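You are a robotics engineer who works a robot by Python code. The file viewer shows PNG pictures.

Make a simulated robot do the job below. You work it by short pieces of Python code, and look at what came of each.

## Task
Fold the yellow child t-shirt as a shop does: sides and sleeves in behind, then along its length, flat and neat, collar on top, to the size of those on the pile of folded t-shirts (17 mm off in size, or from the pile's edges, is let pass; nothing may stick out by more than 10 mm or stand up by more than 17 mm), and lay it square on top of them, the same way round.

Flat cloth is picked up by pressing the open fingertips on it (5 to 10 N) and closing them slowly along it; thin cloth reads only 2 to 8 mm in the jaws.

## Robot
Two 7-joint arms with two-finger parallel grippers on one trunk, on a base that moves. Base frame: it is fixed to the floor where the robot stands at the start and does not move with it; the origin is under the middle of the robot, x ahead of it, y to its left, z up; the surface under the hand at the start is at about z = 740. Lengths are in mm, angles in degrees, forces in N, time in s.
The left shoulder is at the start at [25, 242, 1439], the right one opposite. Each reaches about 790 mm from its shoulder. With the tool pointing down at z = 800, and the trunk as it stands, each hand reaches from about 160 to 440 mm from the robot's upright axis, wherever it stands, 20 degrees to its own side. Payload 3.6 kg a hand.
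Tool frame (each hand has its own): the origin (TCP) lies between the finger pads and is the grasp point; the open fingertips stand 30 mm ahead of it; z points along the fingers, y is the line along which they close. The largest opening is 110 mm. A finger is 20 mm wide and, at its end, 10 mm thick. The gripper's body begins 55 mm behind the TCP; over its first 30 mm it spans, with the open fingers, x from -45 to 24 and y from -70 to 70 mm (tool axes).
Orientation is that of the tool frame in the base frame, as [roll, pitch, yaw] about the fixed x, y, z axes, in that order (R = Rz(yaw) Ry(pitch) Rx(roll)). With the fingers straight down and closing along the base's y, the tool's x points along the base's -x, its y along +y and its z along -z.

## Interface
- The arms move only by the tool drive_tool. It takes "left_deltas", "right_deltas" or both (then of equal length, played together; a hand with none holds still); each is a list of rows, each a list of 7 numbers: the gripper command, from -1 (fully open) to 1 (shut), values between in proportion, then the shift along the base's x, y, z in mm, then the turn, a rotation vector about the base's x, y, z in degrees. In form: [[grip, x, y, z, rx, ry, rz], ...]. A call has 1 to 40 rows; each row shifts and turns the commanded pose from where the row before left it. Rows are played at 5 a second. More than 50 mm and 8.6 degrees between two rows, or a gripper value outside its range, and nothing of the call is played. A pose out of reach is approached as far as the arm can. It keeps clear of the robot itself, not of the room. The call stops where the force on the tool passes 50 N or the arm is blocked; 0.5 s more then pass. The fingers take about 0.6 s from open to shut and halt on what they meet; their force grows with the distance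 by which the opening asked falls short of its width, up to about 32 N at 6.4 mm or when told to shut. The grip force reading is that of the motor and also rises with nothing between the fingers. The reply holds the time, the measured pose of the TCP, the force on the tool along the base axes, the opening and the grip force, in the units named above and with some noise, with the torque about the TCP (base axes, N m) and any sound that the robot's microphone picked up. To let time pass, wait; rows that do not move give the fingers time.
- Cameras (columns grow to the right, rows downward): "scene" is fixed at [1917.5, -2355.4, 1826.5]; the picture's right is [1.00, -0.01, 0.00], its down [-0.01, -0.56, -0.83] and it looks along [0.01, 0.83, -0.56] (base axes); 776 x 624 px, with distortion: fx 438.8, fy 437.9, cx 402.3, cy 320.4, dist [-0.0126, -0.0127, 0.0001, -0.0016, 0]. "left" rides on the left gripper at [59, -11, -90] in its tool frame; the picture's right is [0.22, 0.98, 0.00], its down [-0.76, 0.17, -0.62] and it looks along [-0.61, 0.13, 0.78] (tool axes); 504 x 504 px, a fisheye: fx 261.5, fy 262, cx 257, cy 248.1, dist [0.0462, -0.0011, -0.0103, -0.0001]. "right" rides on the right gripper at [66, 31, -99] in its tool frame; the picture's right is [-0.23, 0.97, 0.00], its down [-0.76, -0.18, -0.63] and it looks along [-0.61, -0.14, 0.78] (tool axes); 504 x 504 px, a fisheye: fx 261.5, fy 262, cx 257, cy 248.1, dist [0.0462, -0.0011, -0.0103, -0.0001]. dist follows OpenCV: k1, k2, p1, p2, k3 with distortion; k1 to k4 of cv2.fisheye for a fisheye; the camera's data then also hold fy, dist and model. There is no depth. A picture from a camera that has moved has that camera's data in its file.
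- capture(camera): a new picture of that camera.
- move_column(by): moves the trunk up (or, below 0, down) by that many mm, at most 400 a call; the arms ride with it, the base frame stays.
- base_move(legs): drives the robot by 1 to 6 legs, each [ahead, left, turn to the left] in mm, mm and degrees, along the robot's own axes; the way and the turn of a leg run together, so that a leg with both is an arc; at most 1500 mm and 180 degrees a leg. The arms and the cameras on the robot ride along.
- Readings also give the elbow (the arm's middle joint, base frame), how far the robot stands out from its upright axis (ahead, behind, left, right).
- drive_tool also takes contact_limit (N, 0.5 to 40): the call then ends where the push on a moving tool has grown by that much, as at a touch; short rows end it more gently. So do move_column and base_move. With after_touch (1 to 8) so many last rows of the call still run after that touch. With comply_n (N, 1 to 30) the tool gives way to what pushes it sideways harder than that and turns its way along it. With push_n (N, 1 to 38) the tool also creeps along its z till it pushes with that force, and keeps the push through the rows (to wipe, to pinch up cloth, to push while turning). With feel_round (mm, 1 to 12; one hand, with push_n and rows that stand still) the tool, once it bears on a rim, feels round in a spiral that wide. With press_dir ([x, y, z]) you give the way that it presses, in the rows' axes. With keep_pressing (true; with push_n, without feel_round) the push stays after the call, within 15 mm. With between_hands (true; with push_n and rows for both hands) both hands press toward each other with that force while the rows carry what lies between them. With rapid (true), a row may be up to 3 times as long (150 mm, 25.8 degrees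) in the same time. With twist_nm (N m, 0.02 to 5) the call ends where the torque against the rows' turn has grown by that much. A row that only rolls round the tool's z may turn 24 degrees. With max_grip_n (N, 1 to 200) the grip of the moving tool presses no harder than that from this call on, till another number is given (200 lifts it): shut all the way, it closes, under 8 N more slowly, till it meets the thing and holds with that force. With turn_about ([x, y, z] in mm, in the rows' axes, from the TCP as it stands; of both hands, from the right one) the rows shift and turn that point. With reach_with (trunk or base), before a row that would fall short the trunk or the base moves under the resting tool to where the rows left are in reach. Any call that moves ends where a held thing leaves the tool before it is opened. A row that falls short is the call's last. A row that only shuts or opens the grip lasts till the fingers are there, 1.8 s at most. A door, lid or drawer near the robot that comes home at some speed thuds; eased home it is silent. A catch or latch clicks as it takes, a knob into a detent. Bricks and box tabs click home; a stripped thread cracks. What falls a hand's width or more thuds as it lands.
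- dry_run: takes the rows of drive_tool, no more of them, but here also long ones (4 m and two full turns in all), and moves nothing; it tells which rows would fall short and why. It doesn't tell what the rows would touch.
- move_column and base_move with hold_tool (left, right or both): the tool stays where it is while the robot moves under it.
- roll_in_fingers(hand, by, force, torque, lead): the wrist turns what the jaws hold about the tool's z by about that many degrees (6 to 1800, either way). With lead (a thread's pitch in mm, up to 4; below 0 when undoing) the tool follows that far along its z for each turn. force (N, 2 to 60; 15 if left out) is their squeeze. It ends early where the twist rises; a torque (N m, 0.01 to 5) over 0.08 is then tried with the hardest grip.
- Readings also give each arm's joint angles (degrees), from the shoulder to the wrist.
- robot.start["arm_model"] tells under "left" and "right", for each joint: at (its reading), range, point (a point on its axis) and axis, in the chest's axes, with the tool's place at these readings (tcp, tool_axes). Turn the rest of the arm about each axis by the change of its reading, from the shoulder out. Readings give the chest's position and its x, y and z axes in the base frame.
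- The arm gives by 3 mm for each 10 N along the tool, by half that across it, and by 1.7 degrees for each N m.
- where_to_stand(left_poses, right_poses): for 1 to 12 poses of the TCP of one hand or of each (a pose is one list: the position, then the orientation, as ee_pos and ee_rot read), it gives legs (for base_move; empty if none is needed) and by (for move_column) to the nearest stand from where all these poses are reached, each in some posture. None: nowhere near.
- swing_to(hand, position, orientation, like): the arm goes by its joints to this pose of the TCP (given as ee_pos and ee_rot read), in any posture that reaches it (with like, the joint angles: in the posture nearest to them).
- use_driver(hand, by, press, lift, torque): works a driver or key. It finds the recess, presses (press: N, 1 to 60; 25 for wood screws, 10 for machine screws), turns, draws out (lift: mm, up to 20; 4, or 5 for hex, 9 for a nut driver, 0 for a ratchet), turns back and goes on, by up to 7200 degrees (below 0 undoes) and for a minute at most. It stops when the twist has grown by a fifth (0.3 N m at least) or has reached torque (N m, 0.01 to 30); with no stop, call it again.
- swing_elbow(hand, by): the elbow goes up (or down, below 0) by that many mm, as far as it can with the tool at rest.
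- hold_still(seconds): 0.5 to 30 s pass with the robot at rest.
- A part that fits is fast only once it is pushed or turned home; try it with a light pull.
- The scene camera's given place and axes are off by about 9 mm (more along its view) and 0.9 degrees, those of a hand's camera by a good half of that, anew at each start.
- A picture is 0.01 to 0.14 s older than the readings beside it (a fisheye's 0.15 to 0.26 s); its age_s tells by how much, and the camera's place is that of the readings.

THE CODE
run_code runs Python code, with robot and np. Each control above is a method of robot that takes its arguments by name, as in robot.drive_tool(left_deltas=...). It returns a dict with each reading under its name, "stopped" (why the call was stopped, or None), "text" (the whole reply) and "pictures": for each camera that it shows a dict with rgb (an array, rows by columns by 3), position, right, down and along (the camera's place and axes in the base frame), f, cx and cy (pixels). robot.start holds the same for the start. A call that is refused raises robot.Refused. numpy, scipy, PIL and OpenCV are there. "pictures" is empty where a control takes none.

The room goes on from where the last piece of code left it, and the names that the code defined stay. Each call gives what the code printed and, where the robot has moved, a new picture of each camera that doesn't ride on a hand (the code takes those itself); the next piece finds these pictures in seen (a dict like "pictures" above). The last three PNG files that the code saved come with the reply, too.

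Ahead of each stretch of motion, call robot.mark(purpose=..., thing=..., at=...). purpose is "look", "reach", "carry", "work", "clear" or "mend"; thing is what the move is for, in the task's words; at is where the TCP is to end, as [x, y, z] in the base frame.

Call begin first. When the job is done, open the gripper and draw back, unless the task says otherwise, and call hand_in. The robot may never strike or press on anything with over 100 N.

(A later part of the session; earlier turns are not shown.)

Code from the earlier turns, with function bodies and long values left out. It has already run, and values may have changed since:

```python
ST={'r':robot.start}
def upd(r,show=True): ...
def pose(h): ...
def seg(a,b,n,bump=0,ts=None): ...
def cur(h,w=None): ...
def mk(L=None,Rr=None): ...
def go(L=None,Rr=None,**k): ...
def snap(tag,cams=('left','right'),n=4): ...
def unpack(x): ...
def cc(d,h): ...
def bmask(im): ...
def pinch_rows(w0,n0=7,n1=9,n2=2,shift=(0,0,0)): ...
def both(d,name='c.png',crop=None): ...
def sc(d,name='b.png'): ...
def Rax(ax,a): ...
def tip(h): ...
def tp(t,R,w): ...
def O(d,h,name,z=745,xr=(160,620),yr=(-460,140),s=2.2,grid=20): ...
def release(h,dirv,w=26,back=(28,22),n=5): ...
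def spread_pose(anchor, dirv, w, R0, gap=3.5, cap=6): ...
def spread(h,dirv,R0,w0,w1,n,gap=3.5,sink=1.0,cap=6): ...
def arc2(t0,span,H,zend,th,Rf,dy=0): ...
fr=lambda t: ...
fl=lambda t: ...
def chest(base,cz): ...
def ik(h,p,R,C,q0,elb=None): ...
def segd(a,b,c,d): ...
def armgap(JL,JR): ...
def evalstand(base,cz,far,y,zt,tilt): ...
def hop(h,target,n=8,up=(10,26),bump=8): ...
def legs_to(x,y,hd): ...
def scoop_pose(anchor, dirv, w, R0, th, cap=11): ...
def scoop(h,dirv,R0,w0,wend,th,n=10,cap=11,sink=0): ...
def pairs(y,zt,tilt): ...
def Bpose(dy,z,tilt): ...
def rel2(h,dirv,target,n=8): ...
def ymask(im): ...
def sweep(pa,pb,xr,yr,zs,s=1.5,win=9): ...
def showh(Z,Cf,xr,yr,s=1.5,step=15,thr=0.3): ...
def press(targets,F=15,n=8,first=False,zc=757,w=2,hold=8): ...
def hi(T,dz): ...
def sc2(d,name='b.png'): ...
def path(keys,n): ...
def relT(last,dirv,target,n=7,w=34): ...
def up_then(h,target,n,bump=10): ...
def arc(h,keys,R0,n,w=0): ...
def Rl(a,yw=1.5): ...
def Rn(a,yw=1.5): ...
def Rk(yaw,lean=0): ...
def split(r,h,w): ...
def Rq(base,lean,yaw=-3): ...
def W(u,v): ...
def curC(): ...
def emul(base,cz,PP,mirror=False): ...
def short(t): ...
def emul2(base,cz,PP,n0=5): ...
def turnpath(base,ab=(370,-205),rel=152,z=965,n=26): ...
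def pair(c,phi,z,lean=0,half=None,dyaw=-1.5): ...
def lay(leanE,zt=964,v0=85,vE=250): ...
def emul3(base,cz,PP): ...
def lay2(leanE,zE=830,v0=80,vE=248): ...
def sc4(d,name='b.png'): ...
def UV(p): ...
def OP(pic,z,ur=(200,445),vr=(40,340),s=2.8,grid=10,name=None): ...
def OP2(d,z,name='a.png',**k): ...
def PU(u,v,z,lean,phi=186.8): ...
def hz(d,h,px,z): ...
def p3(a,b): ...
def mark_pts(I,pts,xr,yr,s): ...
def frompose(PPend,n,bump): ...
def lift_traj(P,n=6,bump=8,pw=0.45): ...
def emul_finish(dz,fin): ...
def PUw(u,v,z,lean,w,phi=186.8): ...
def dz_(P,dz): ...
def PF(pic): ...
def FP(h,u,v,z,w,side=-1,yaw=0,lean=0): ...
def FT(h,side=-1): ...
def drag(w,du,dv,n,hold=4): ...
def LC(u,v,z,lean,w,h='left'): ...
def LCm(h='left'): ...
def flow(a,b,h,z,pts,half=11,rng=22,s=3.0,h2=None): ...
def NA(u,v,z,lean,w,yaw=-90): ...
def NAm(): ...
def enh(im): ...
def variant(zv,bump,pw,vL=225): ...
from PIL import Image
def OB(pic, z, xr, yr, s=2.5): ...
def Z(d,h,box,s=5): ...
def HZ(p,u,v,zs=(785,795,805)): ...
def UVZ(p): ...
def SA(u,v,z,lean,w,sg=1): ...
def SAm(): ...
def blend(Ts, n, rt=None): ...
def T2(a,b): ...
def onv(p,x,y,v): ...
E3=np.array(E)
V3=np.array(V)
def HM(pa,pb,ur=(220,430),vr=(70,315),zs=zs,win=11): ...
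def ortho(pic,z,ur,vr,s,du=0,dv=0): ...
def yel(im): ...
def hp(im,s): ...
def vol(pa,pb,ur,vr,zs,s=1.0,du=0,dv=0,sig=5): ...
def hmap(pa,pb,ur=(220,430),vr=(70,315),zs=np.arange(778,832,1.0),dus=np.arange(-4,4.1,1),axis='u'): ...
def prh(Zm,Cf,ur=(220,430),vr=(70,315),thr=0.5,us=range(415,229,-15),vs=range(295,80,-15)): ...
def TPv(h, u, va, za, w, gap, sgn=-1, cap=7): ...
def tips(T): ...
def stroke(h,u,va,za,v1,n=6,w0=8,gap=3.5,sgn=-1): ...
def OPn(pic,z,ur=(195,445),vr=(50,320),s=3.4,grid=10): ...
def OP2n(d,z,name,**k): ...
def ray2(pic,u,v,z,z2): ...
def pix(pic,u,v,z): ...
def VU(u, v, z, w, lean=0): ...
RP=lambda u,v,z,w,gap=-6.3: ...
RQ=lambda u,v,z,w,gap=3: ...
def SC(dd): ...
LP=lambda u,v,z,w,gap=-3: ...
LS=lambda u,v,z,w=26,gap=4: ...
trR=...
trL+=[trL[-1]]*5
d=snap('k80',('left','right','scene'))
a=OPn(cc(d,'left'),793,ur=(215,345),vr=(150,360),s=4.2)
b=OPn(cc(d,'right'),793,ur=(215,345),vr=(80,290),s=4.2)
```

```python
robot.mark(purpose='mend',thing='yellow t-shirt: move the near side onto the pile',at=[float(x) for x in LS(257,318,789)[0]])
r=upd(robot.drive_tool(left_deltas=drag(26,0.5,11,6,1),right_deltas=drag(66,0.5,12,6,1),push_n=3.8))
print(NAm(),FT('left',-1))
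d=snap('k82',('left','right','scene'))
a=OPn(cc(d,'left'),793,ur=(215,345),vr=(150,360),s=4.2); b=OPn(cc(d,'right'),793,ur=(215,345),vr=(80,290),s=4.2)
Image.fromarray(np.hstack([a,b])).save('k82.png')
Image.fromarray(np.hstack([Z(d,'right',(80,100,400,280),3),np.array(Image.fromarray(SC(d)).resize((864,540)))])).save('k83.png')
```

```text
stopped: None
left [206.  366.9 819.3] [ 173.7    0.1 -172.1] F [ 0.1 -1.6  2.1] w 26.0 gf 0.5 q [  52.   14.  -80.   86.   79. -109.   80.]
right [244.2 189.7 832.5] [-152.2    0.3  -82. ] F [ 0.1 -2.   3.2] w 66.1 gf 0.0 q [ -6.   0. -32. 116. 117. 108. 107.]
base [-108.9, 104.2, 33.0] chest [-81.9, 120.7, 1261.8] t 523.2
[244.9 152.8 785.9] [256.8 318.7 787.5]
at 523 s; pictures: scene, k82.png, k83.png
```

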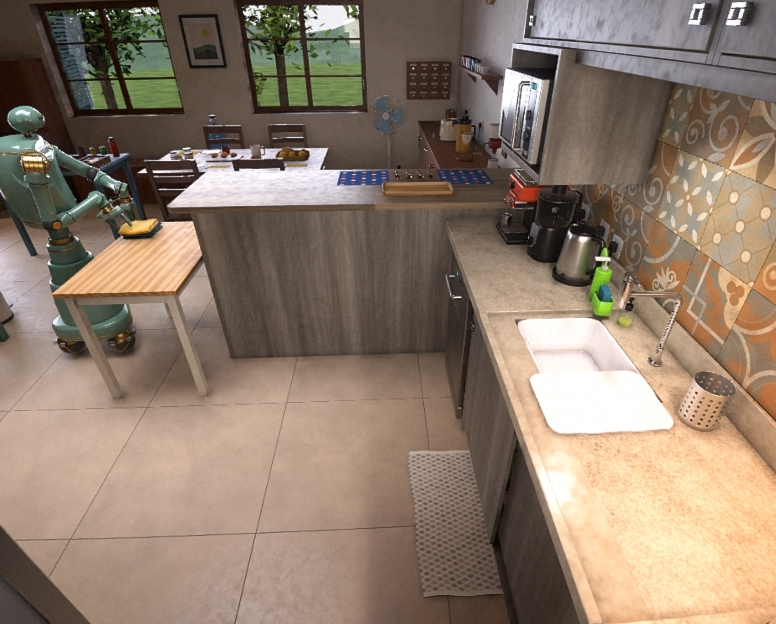

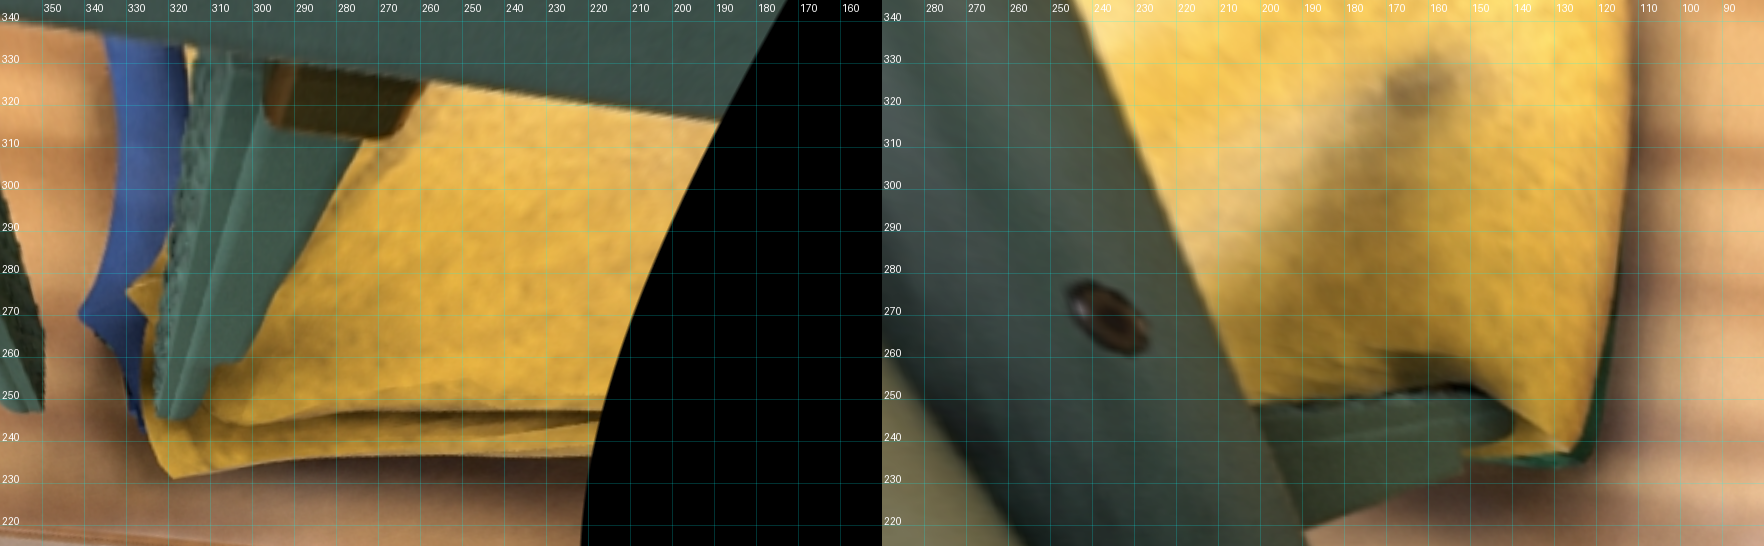

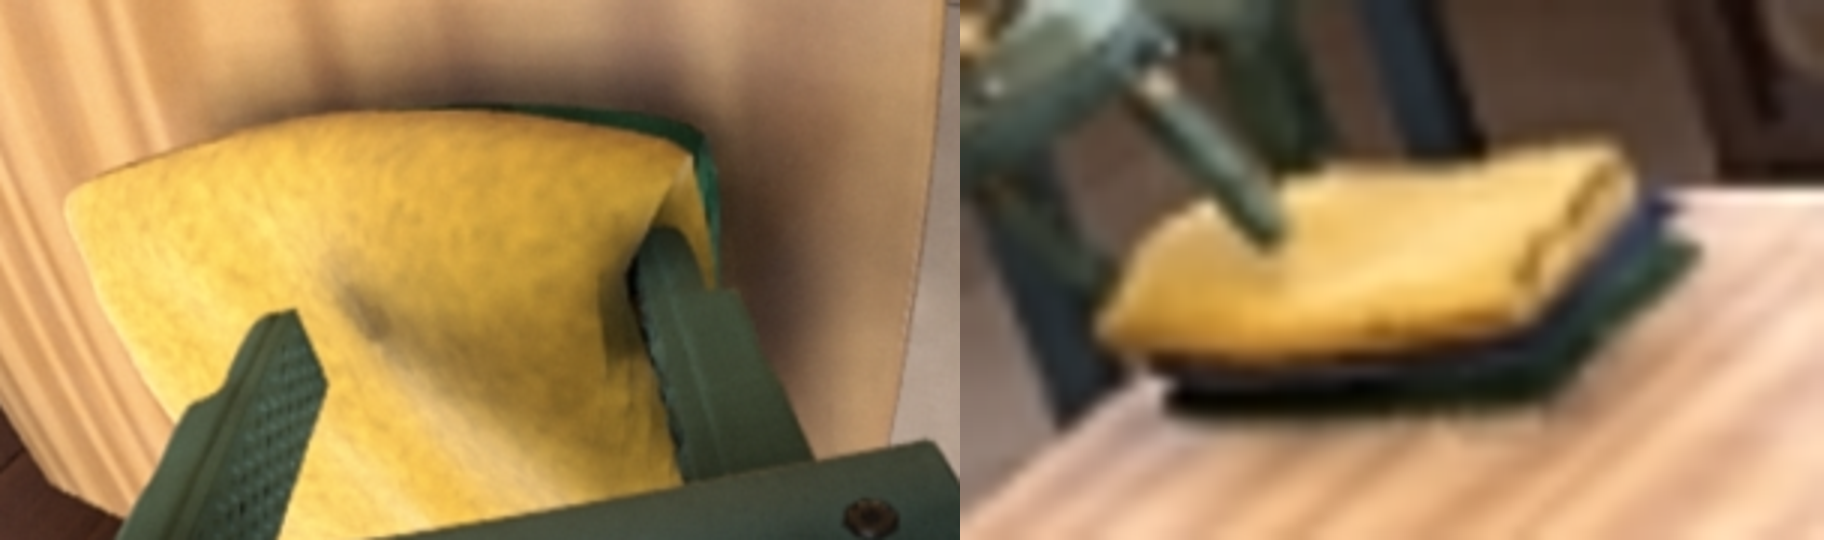

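```python
import inspect
d=snap('c1',('left','right','scene'))
Image.fromarray(np.hstack([np.asarray(d[h]['rgb']).astype(np.uint8) for h in ('left','right')])).resize((1814,907),Image.BICUBIC).save('c1a.png')
OP2n(d,795,'c1b.png',ur=(205,445),vr=(85,365),s=3.2)
sc4(d,'c1c.png')
for h in ('left','right'):
    print(h, tips(cur(h)), ST['r'][h+'_width'], ST['r'].get(h+'_force'))
print([k for k in ST['r'].keys()])
```

```text
left [[256.8, 318.7, 787.5], [257.0, 354.5, 791.5]] 26.0 None
right [[316.7, 152.3, 823.7], [249.4, 152.8, 788.2]] 66.1 None
['stopped', 'text', 'time', 'left_ee_pos', 'left_ee_rot', 'left_contact_force', 'left_ft_torque', 'left_width', 'left_grip_force', 'left_joint angles', 'left_elbow', 'right_ee_pos', 'right_ee_rot', 'right_contact_force', 'right_ft_torque', 'right_width', 'right_grip_force', 'right_joint angles', 'right_elbow', "left joints allow a turn about the tool's z of", "right joints allow a turn about the tool's z of", 'trunk travel left (down, up)', 'robot x, y, heading', 'stands out', 'chest position', 'chest axes', 'stops so far', 'pictures']
at 523 s; pictures: c1a.png, c1b.png, c1c.png
```

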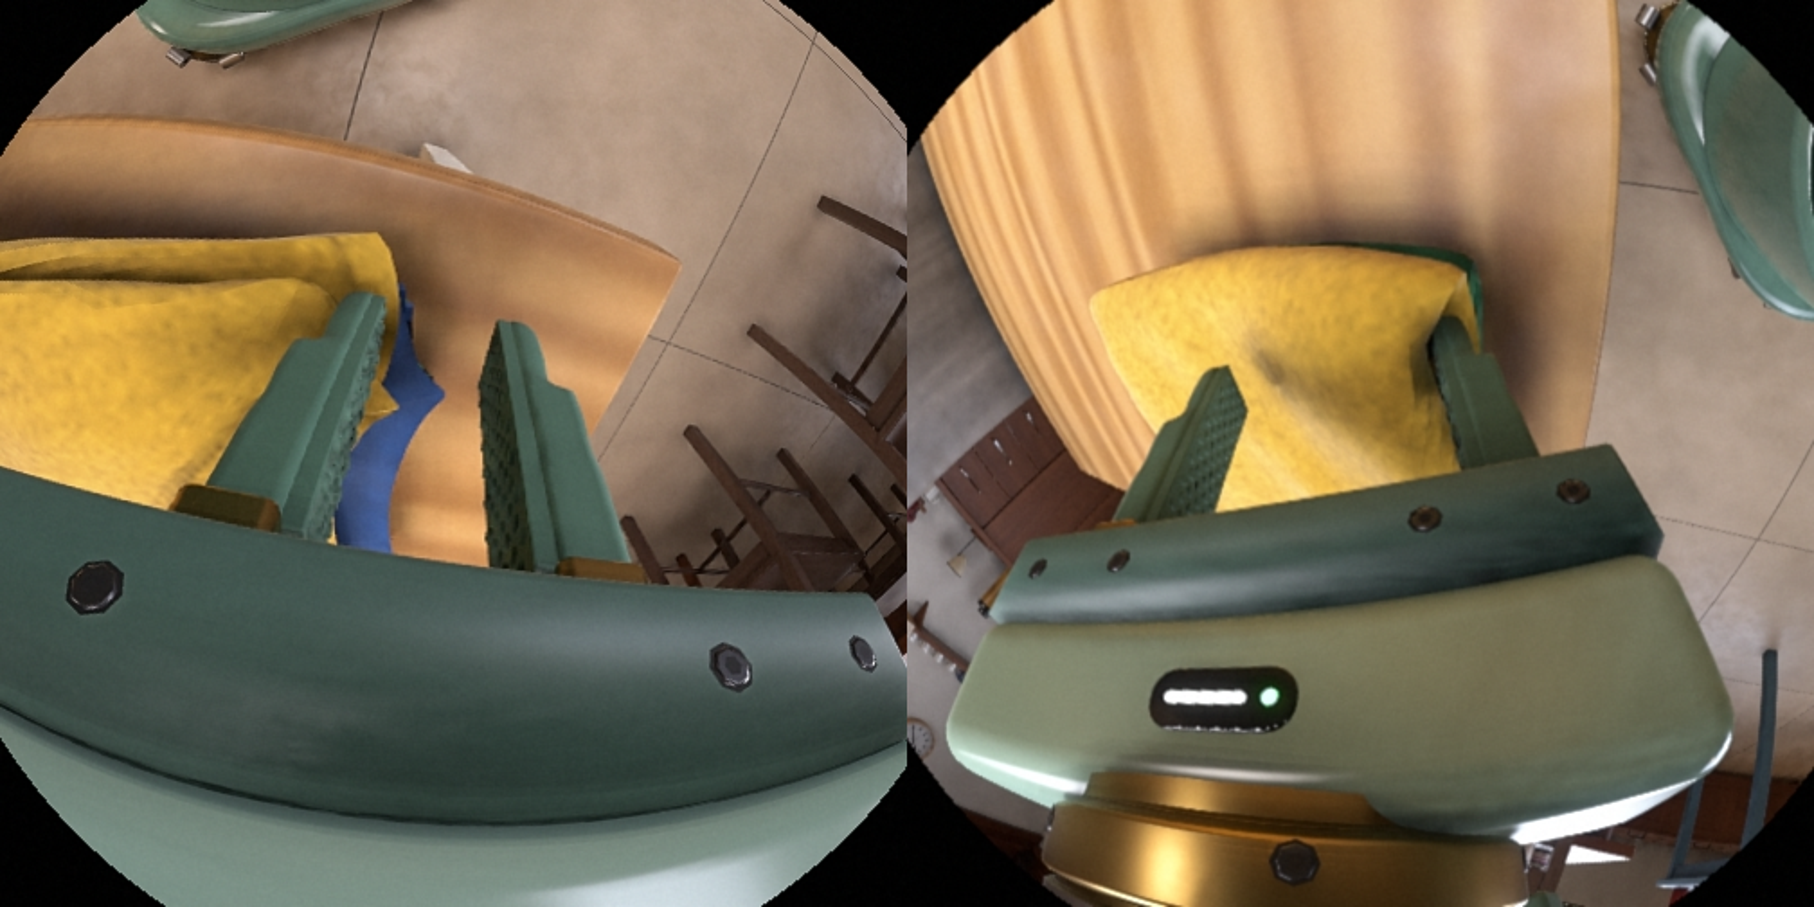

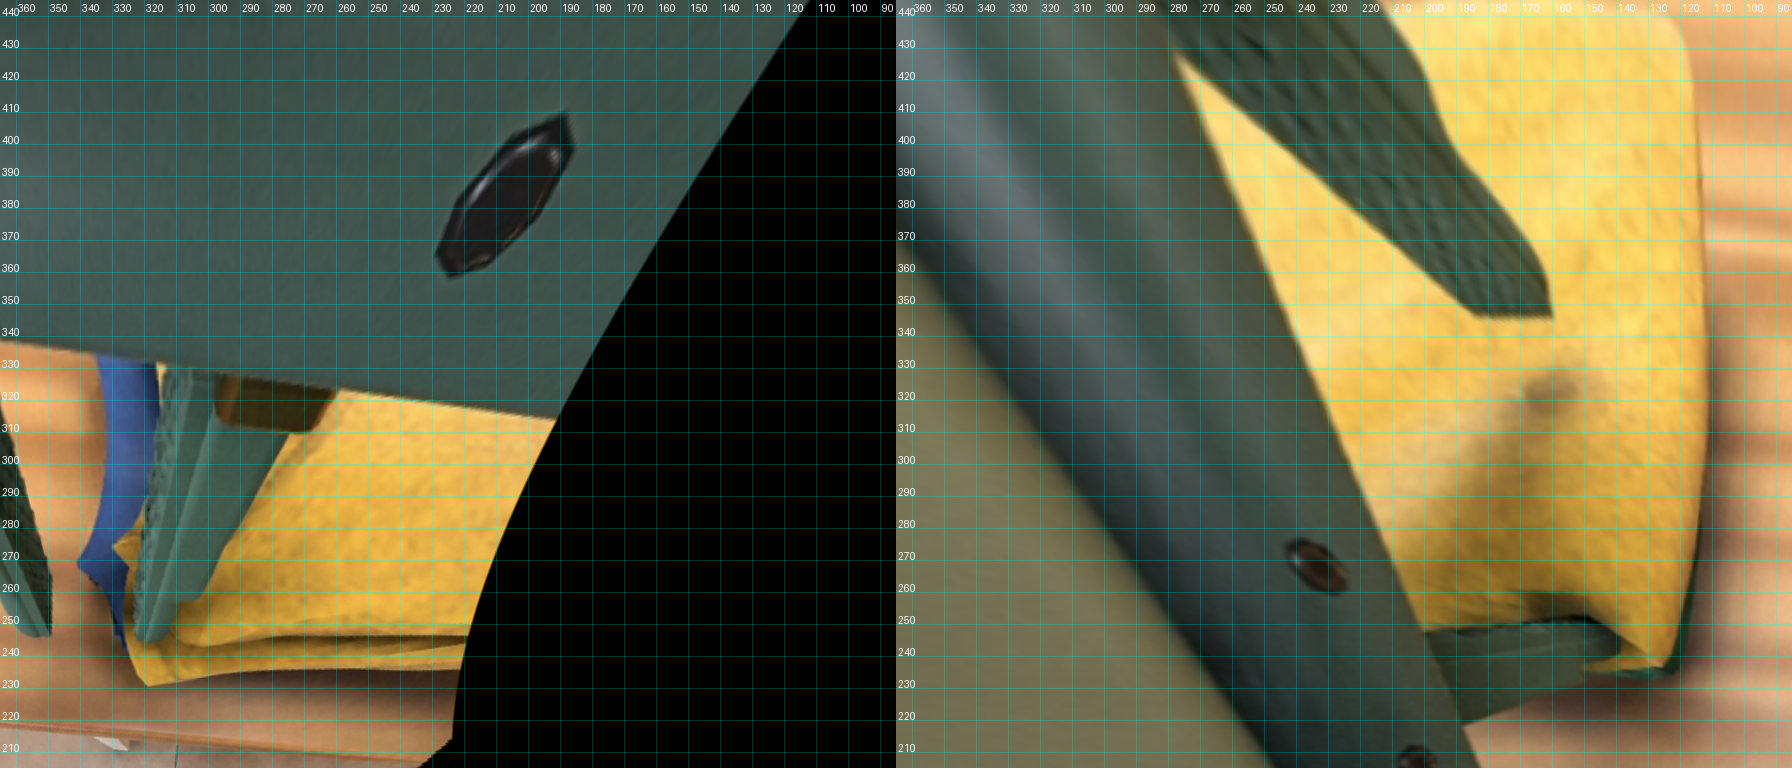

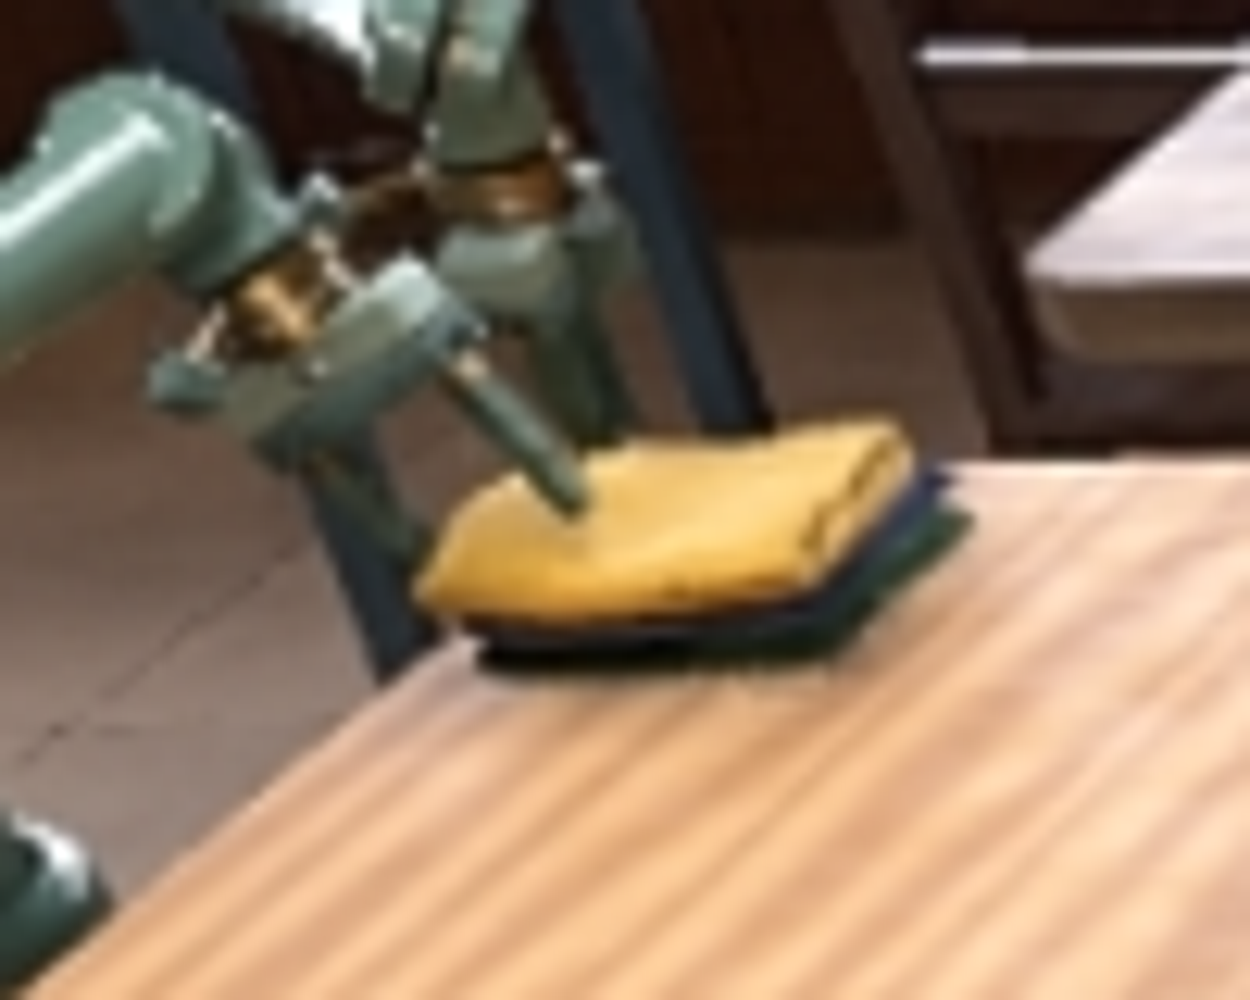

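```python
T0=cur('right')
tr=seg(T0,NA(237,153,791,28,66),3)+seg(NA(237,153,791,28,66),NA(224,153,796,28,66),3)
B1=FP('right',394,150,858,30,side=0)
mid=NA(232,150,845,22,60)
tr2=blend([NA(224,153,796,28,66),mid,B1],20)
print(short(robot.dry_run(**mk(Rr=tr+tr2))['text']))
print(ST['r']['left_contact_force'],ST['r']['right_contact_force'])
for T in (tr+tr2)[::2]: print(tips(T))
```

```text
OK
[0.1, -1.6, 2.1] [0.1, -2.0, 3.2]
[[314.3, 152.5, 825.3], [247.0, 152.9, 789.7]]
[[308.5, 153.0, 829.0], [241.4, 153.0, 793.3]]
[[299.4, 153.0, 832.5], [232.3, 153.0, 796.9]]
[[296.3, 152.4, 842.6], [229.5, 152.4, 808.6]]
[[298.9, 150.8, 866.8], [233.1, 150.8, 837.4]]
[[304.3, 152.7, 872.1], [240.8, 147.1, 847.6]]
[[311.9, 158.9, 869.5], [253.9, 140.5, 849.4]]
[[321.1, 164.3, 866.7], [271.8, 134.7, 851.3]]
[[332.3, 168.2, 864.1], [293.9, 130.5, 853.2]]
[[345.6, 170.4, 861.8], [318.7, 128.2, 854.9]]
[[360.6, 171.1, 860.0], [344.1, 127.6, 856.2]]
[[375.7, 170.8, 858.9], [367.8, 128.3, 857.2]]
[[388.9, 170.3, 858.2], [387.0, 129.4, 857.8]]
at 523 s; pictures: scene
```

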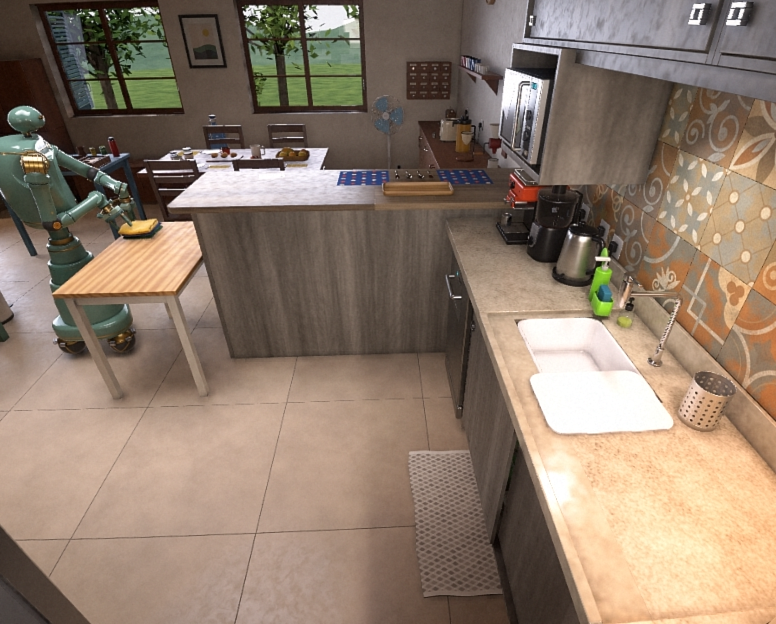

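```python
robot.mark(purpose='clear',thing='yellow t-shirt',at=[float(x) for x in NA(224,153,796,28,66)[0]])
tr=seg(cur('right'),NA(240,153,790.5,28,66),2)+seg(NA(240,153,790.5,28,66),NA(224,153,796,28,66),4)
r=go(Rr=tr); print(r['stopped'])
d0=snap('c2',('left','right'))
robot.mark(purpose='reach',thing='yellow t-shirt',at=[float(x) for x in B1[0]])
r=go(Rr=blend([cur('right'),mid,B1],18)); print(r['stopped'])
d=snap('c3',('left','right','scene'))
Image.fromarray(np.hstack([np.asarray(x['rgb']).astype(np.uint8) for x in (d0['right'],d['left'],d['right'])])).resize((1965,655),Image.BICUBIC).save('c3a.png')
OP2n(d,795,'c3b.png',ur=(205,445),vr=(85,365),s=3.2)
sc4(d,'c3c.png')
print(ST['r']['left_contact_force'])
```

```text
stopped: None
left [206.1 367.3 819.3] [ 173.7    0.1 -172.1] F [-0.2 -1.5  2.3] w 26.0 gf 0.4 q [  52.   14.  -80.   86.   79. -109.   80.]
right [224.3 187.5 841.8] [-151.6    0.2  -81.5] F [0.7 0.2 0. ] w 66.4 gf 0.1 q [ -9.  -0. -34. 118. 114. 109. 107.]
base [-108.9, 104.2, 33.0] chest [-81.8, 120.8, 1261.8] t 524.7
None
stopped: None
left [206.4 367.4 818.9] [ 173.6    0.1 -172.1] F [-0.1 -0.9  2.9] w 26.0 gf 0.4 q [  52.   14.  -80.   86.   79. -109.   80.]
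right [368.4 204.8 887.3] [179.8  -0.2   8.2] F [ 0.9  0.4 -0.4] w 30.2 gf 0.1 q [ 32.  16. -30.  95. 151. 143.   1.]
base [-108.9, 104.2, 33.0] chest [-81.6, 121.0, 1261.9] t 528.9
None
[-0.1, -0.9, 2.9]
at 529 s; pictures: scene, c3a.png, c3b.png, c3c.png
```

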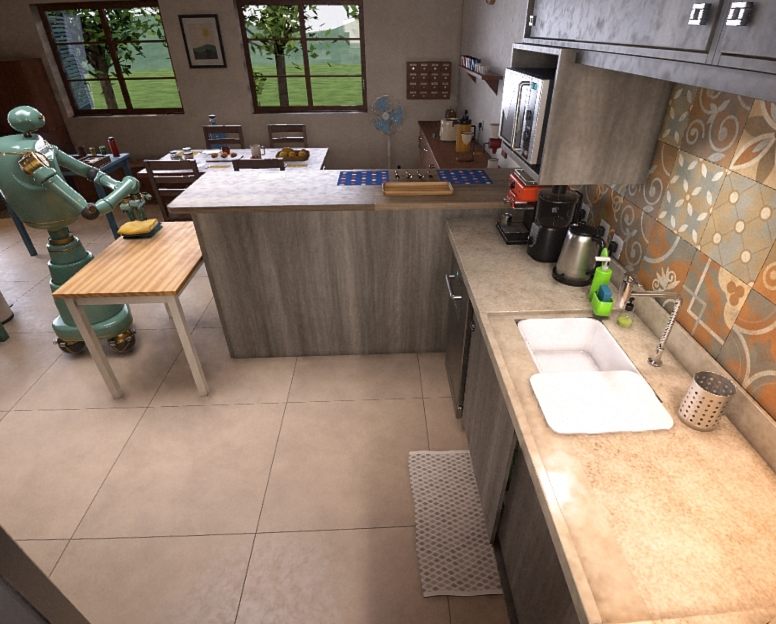

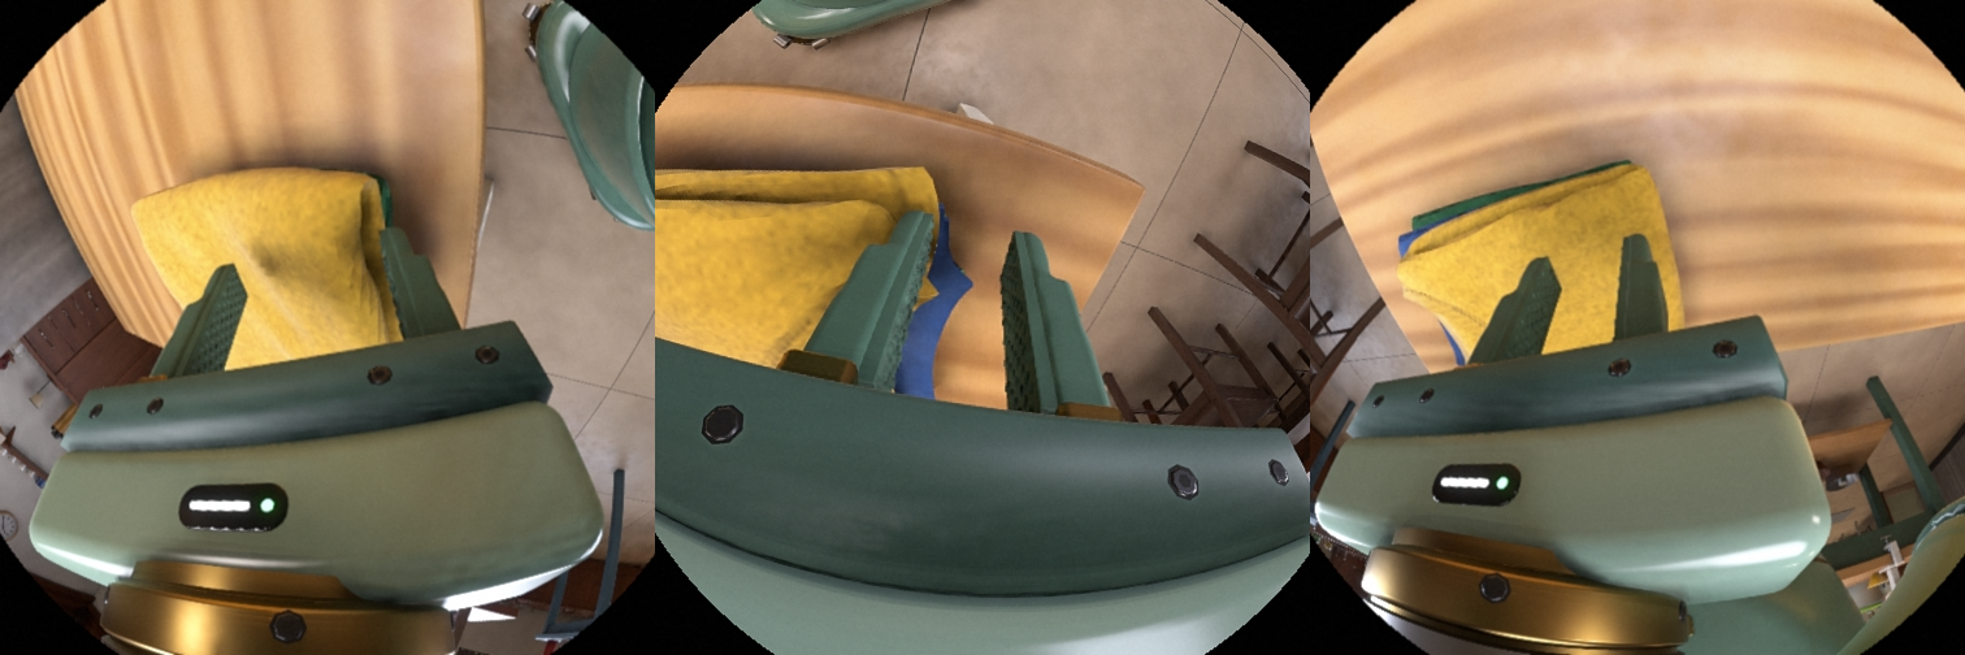

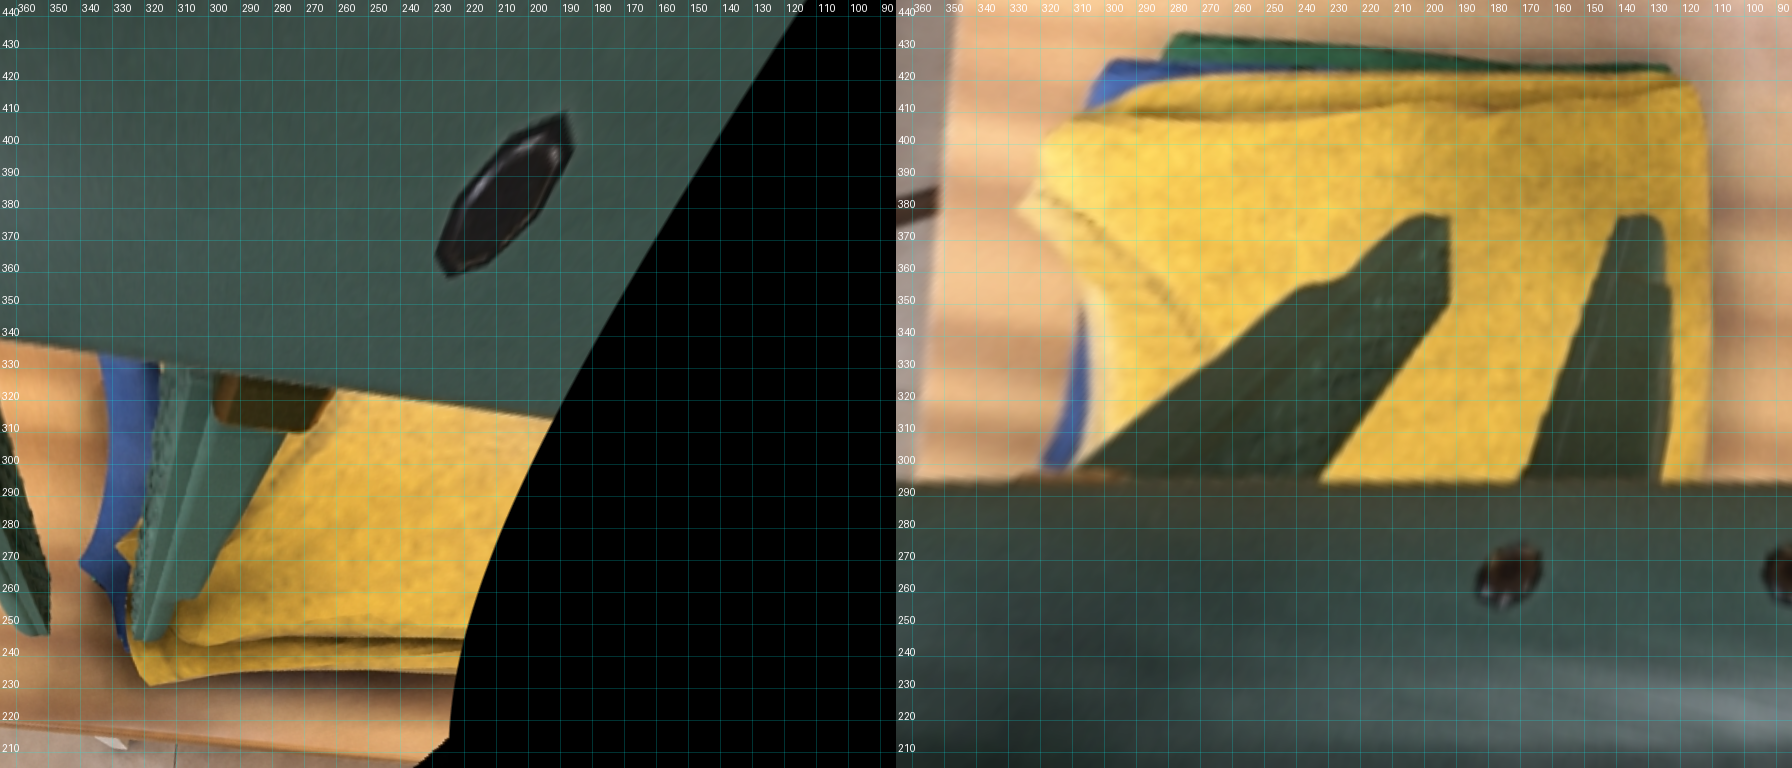

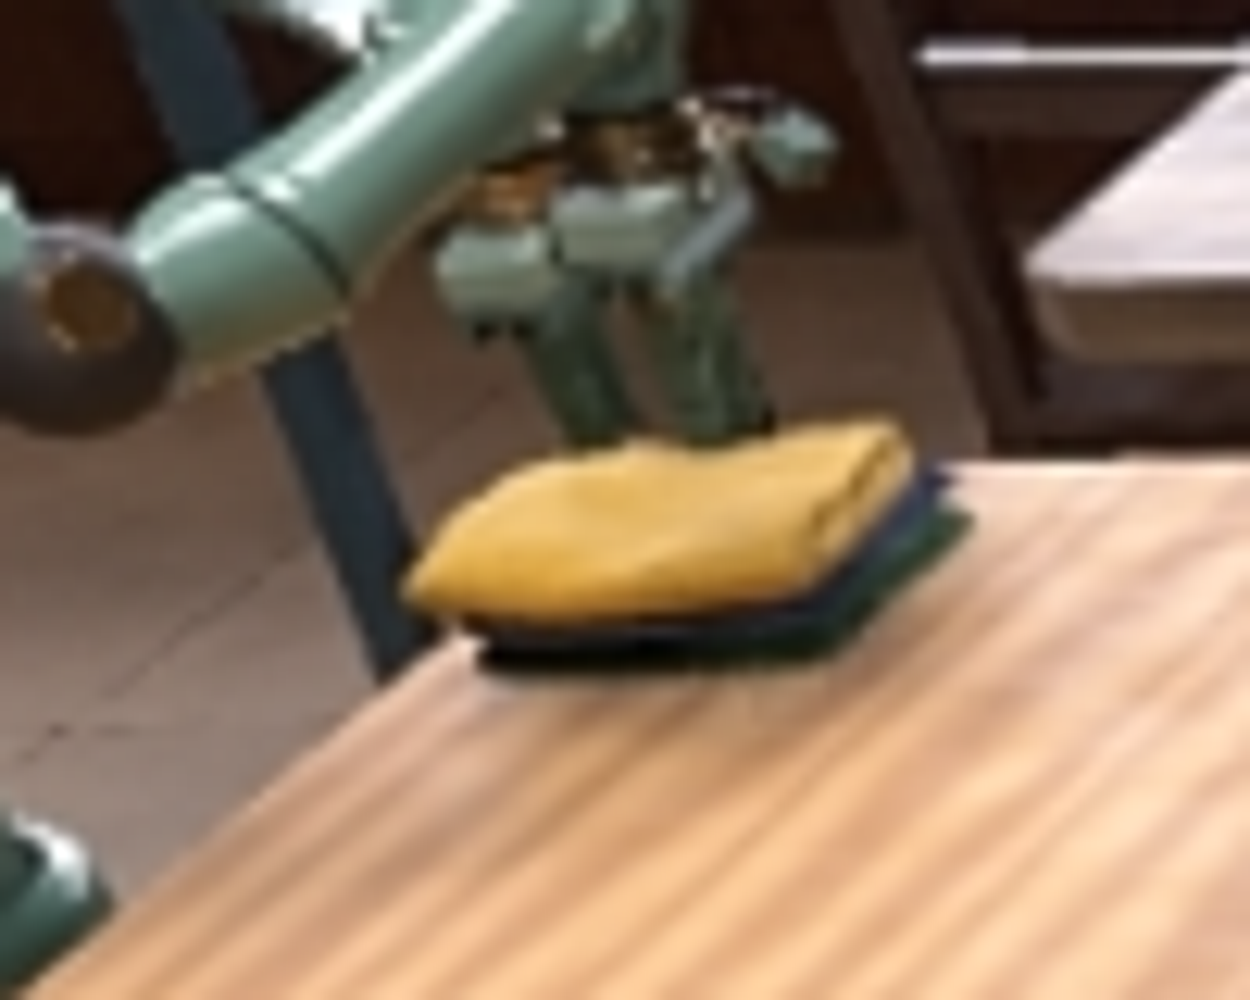

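```python
p,R=pose('left')
robot.mark(purpose='work',thing='yellow t-shirt',at=[float(x) for x in p+3*E3+7*V3])
r=upd(robot.drive_tool(left_deltas=drag(26,3,7,6,hold=2),push_n=3.5)); print(r['stopped'],tips(cur('left')))
d=snap('c4',('left','right','scene'))
Image.fromarray(np.hstack([Z(d,'left',(0,90,300,330),3),Z(d,'right',(40,90,340,330),3)])).save('c4a.png')
OP2n(d,790,'c4b.png',ur=(205,445),vr=(85,365),s=3.2)
sc4(d,'c4c.png')
```

```text
stopped: None
left [208.  374.6 818. ] [ 173.6    0.  -172.1] F [-0.5 -1.3  1.3] w 26.0 gf 0.3 q [  52.   15.  -80.   86.   79. -108.   79.]
right [368.4 204.8 887.3] [179.8  -0.2   8.1] F [ 0.7  0.2 -0.5] w 30.2 gf 0.0 q [ 32.  16. -30.  95. 151. 143.   1.]
base [-108.9, 104.2, 33.0] chest [-81.5, 121.0, 1261.9] t 530.9
None [[259.8, 326.1, 786.2], [260.0, 361.9, 790.2]]
at 531 s; pictures: scene, c4a.png, c4b.png, c4c.png
```

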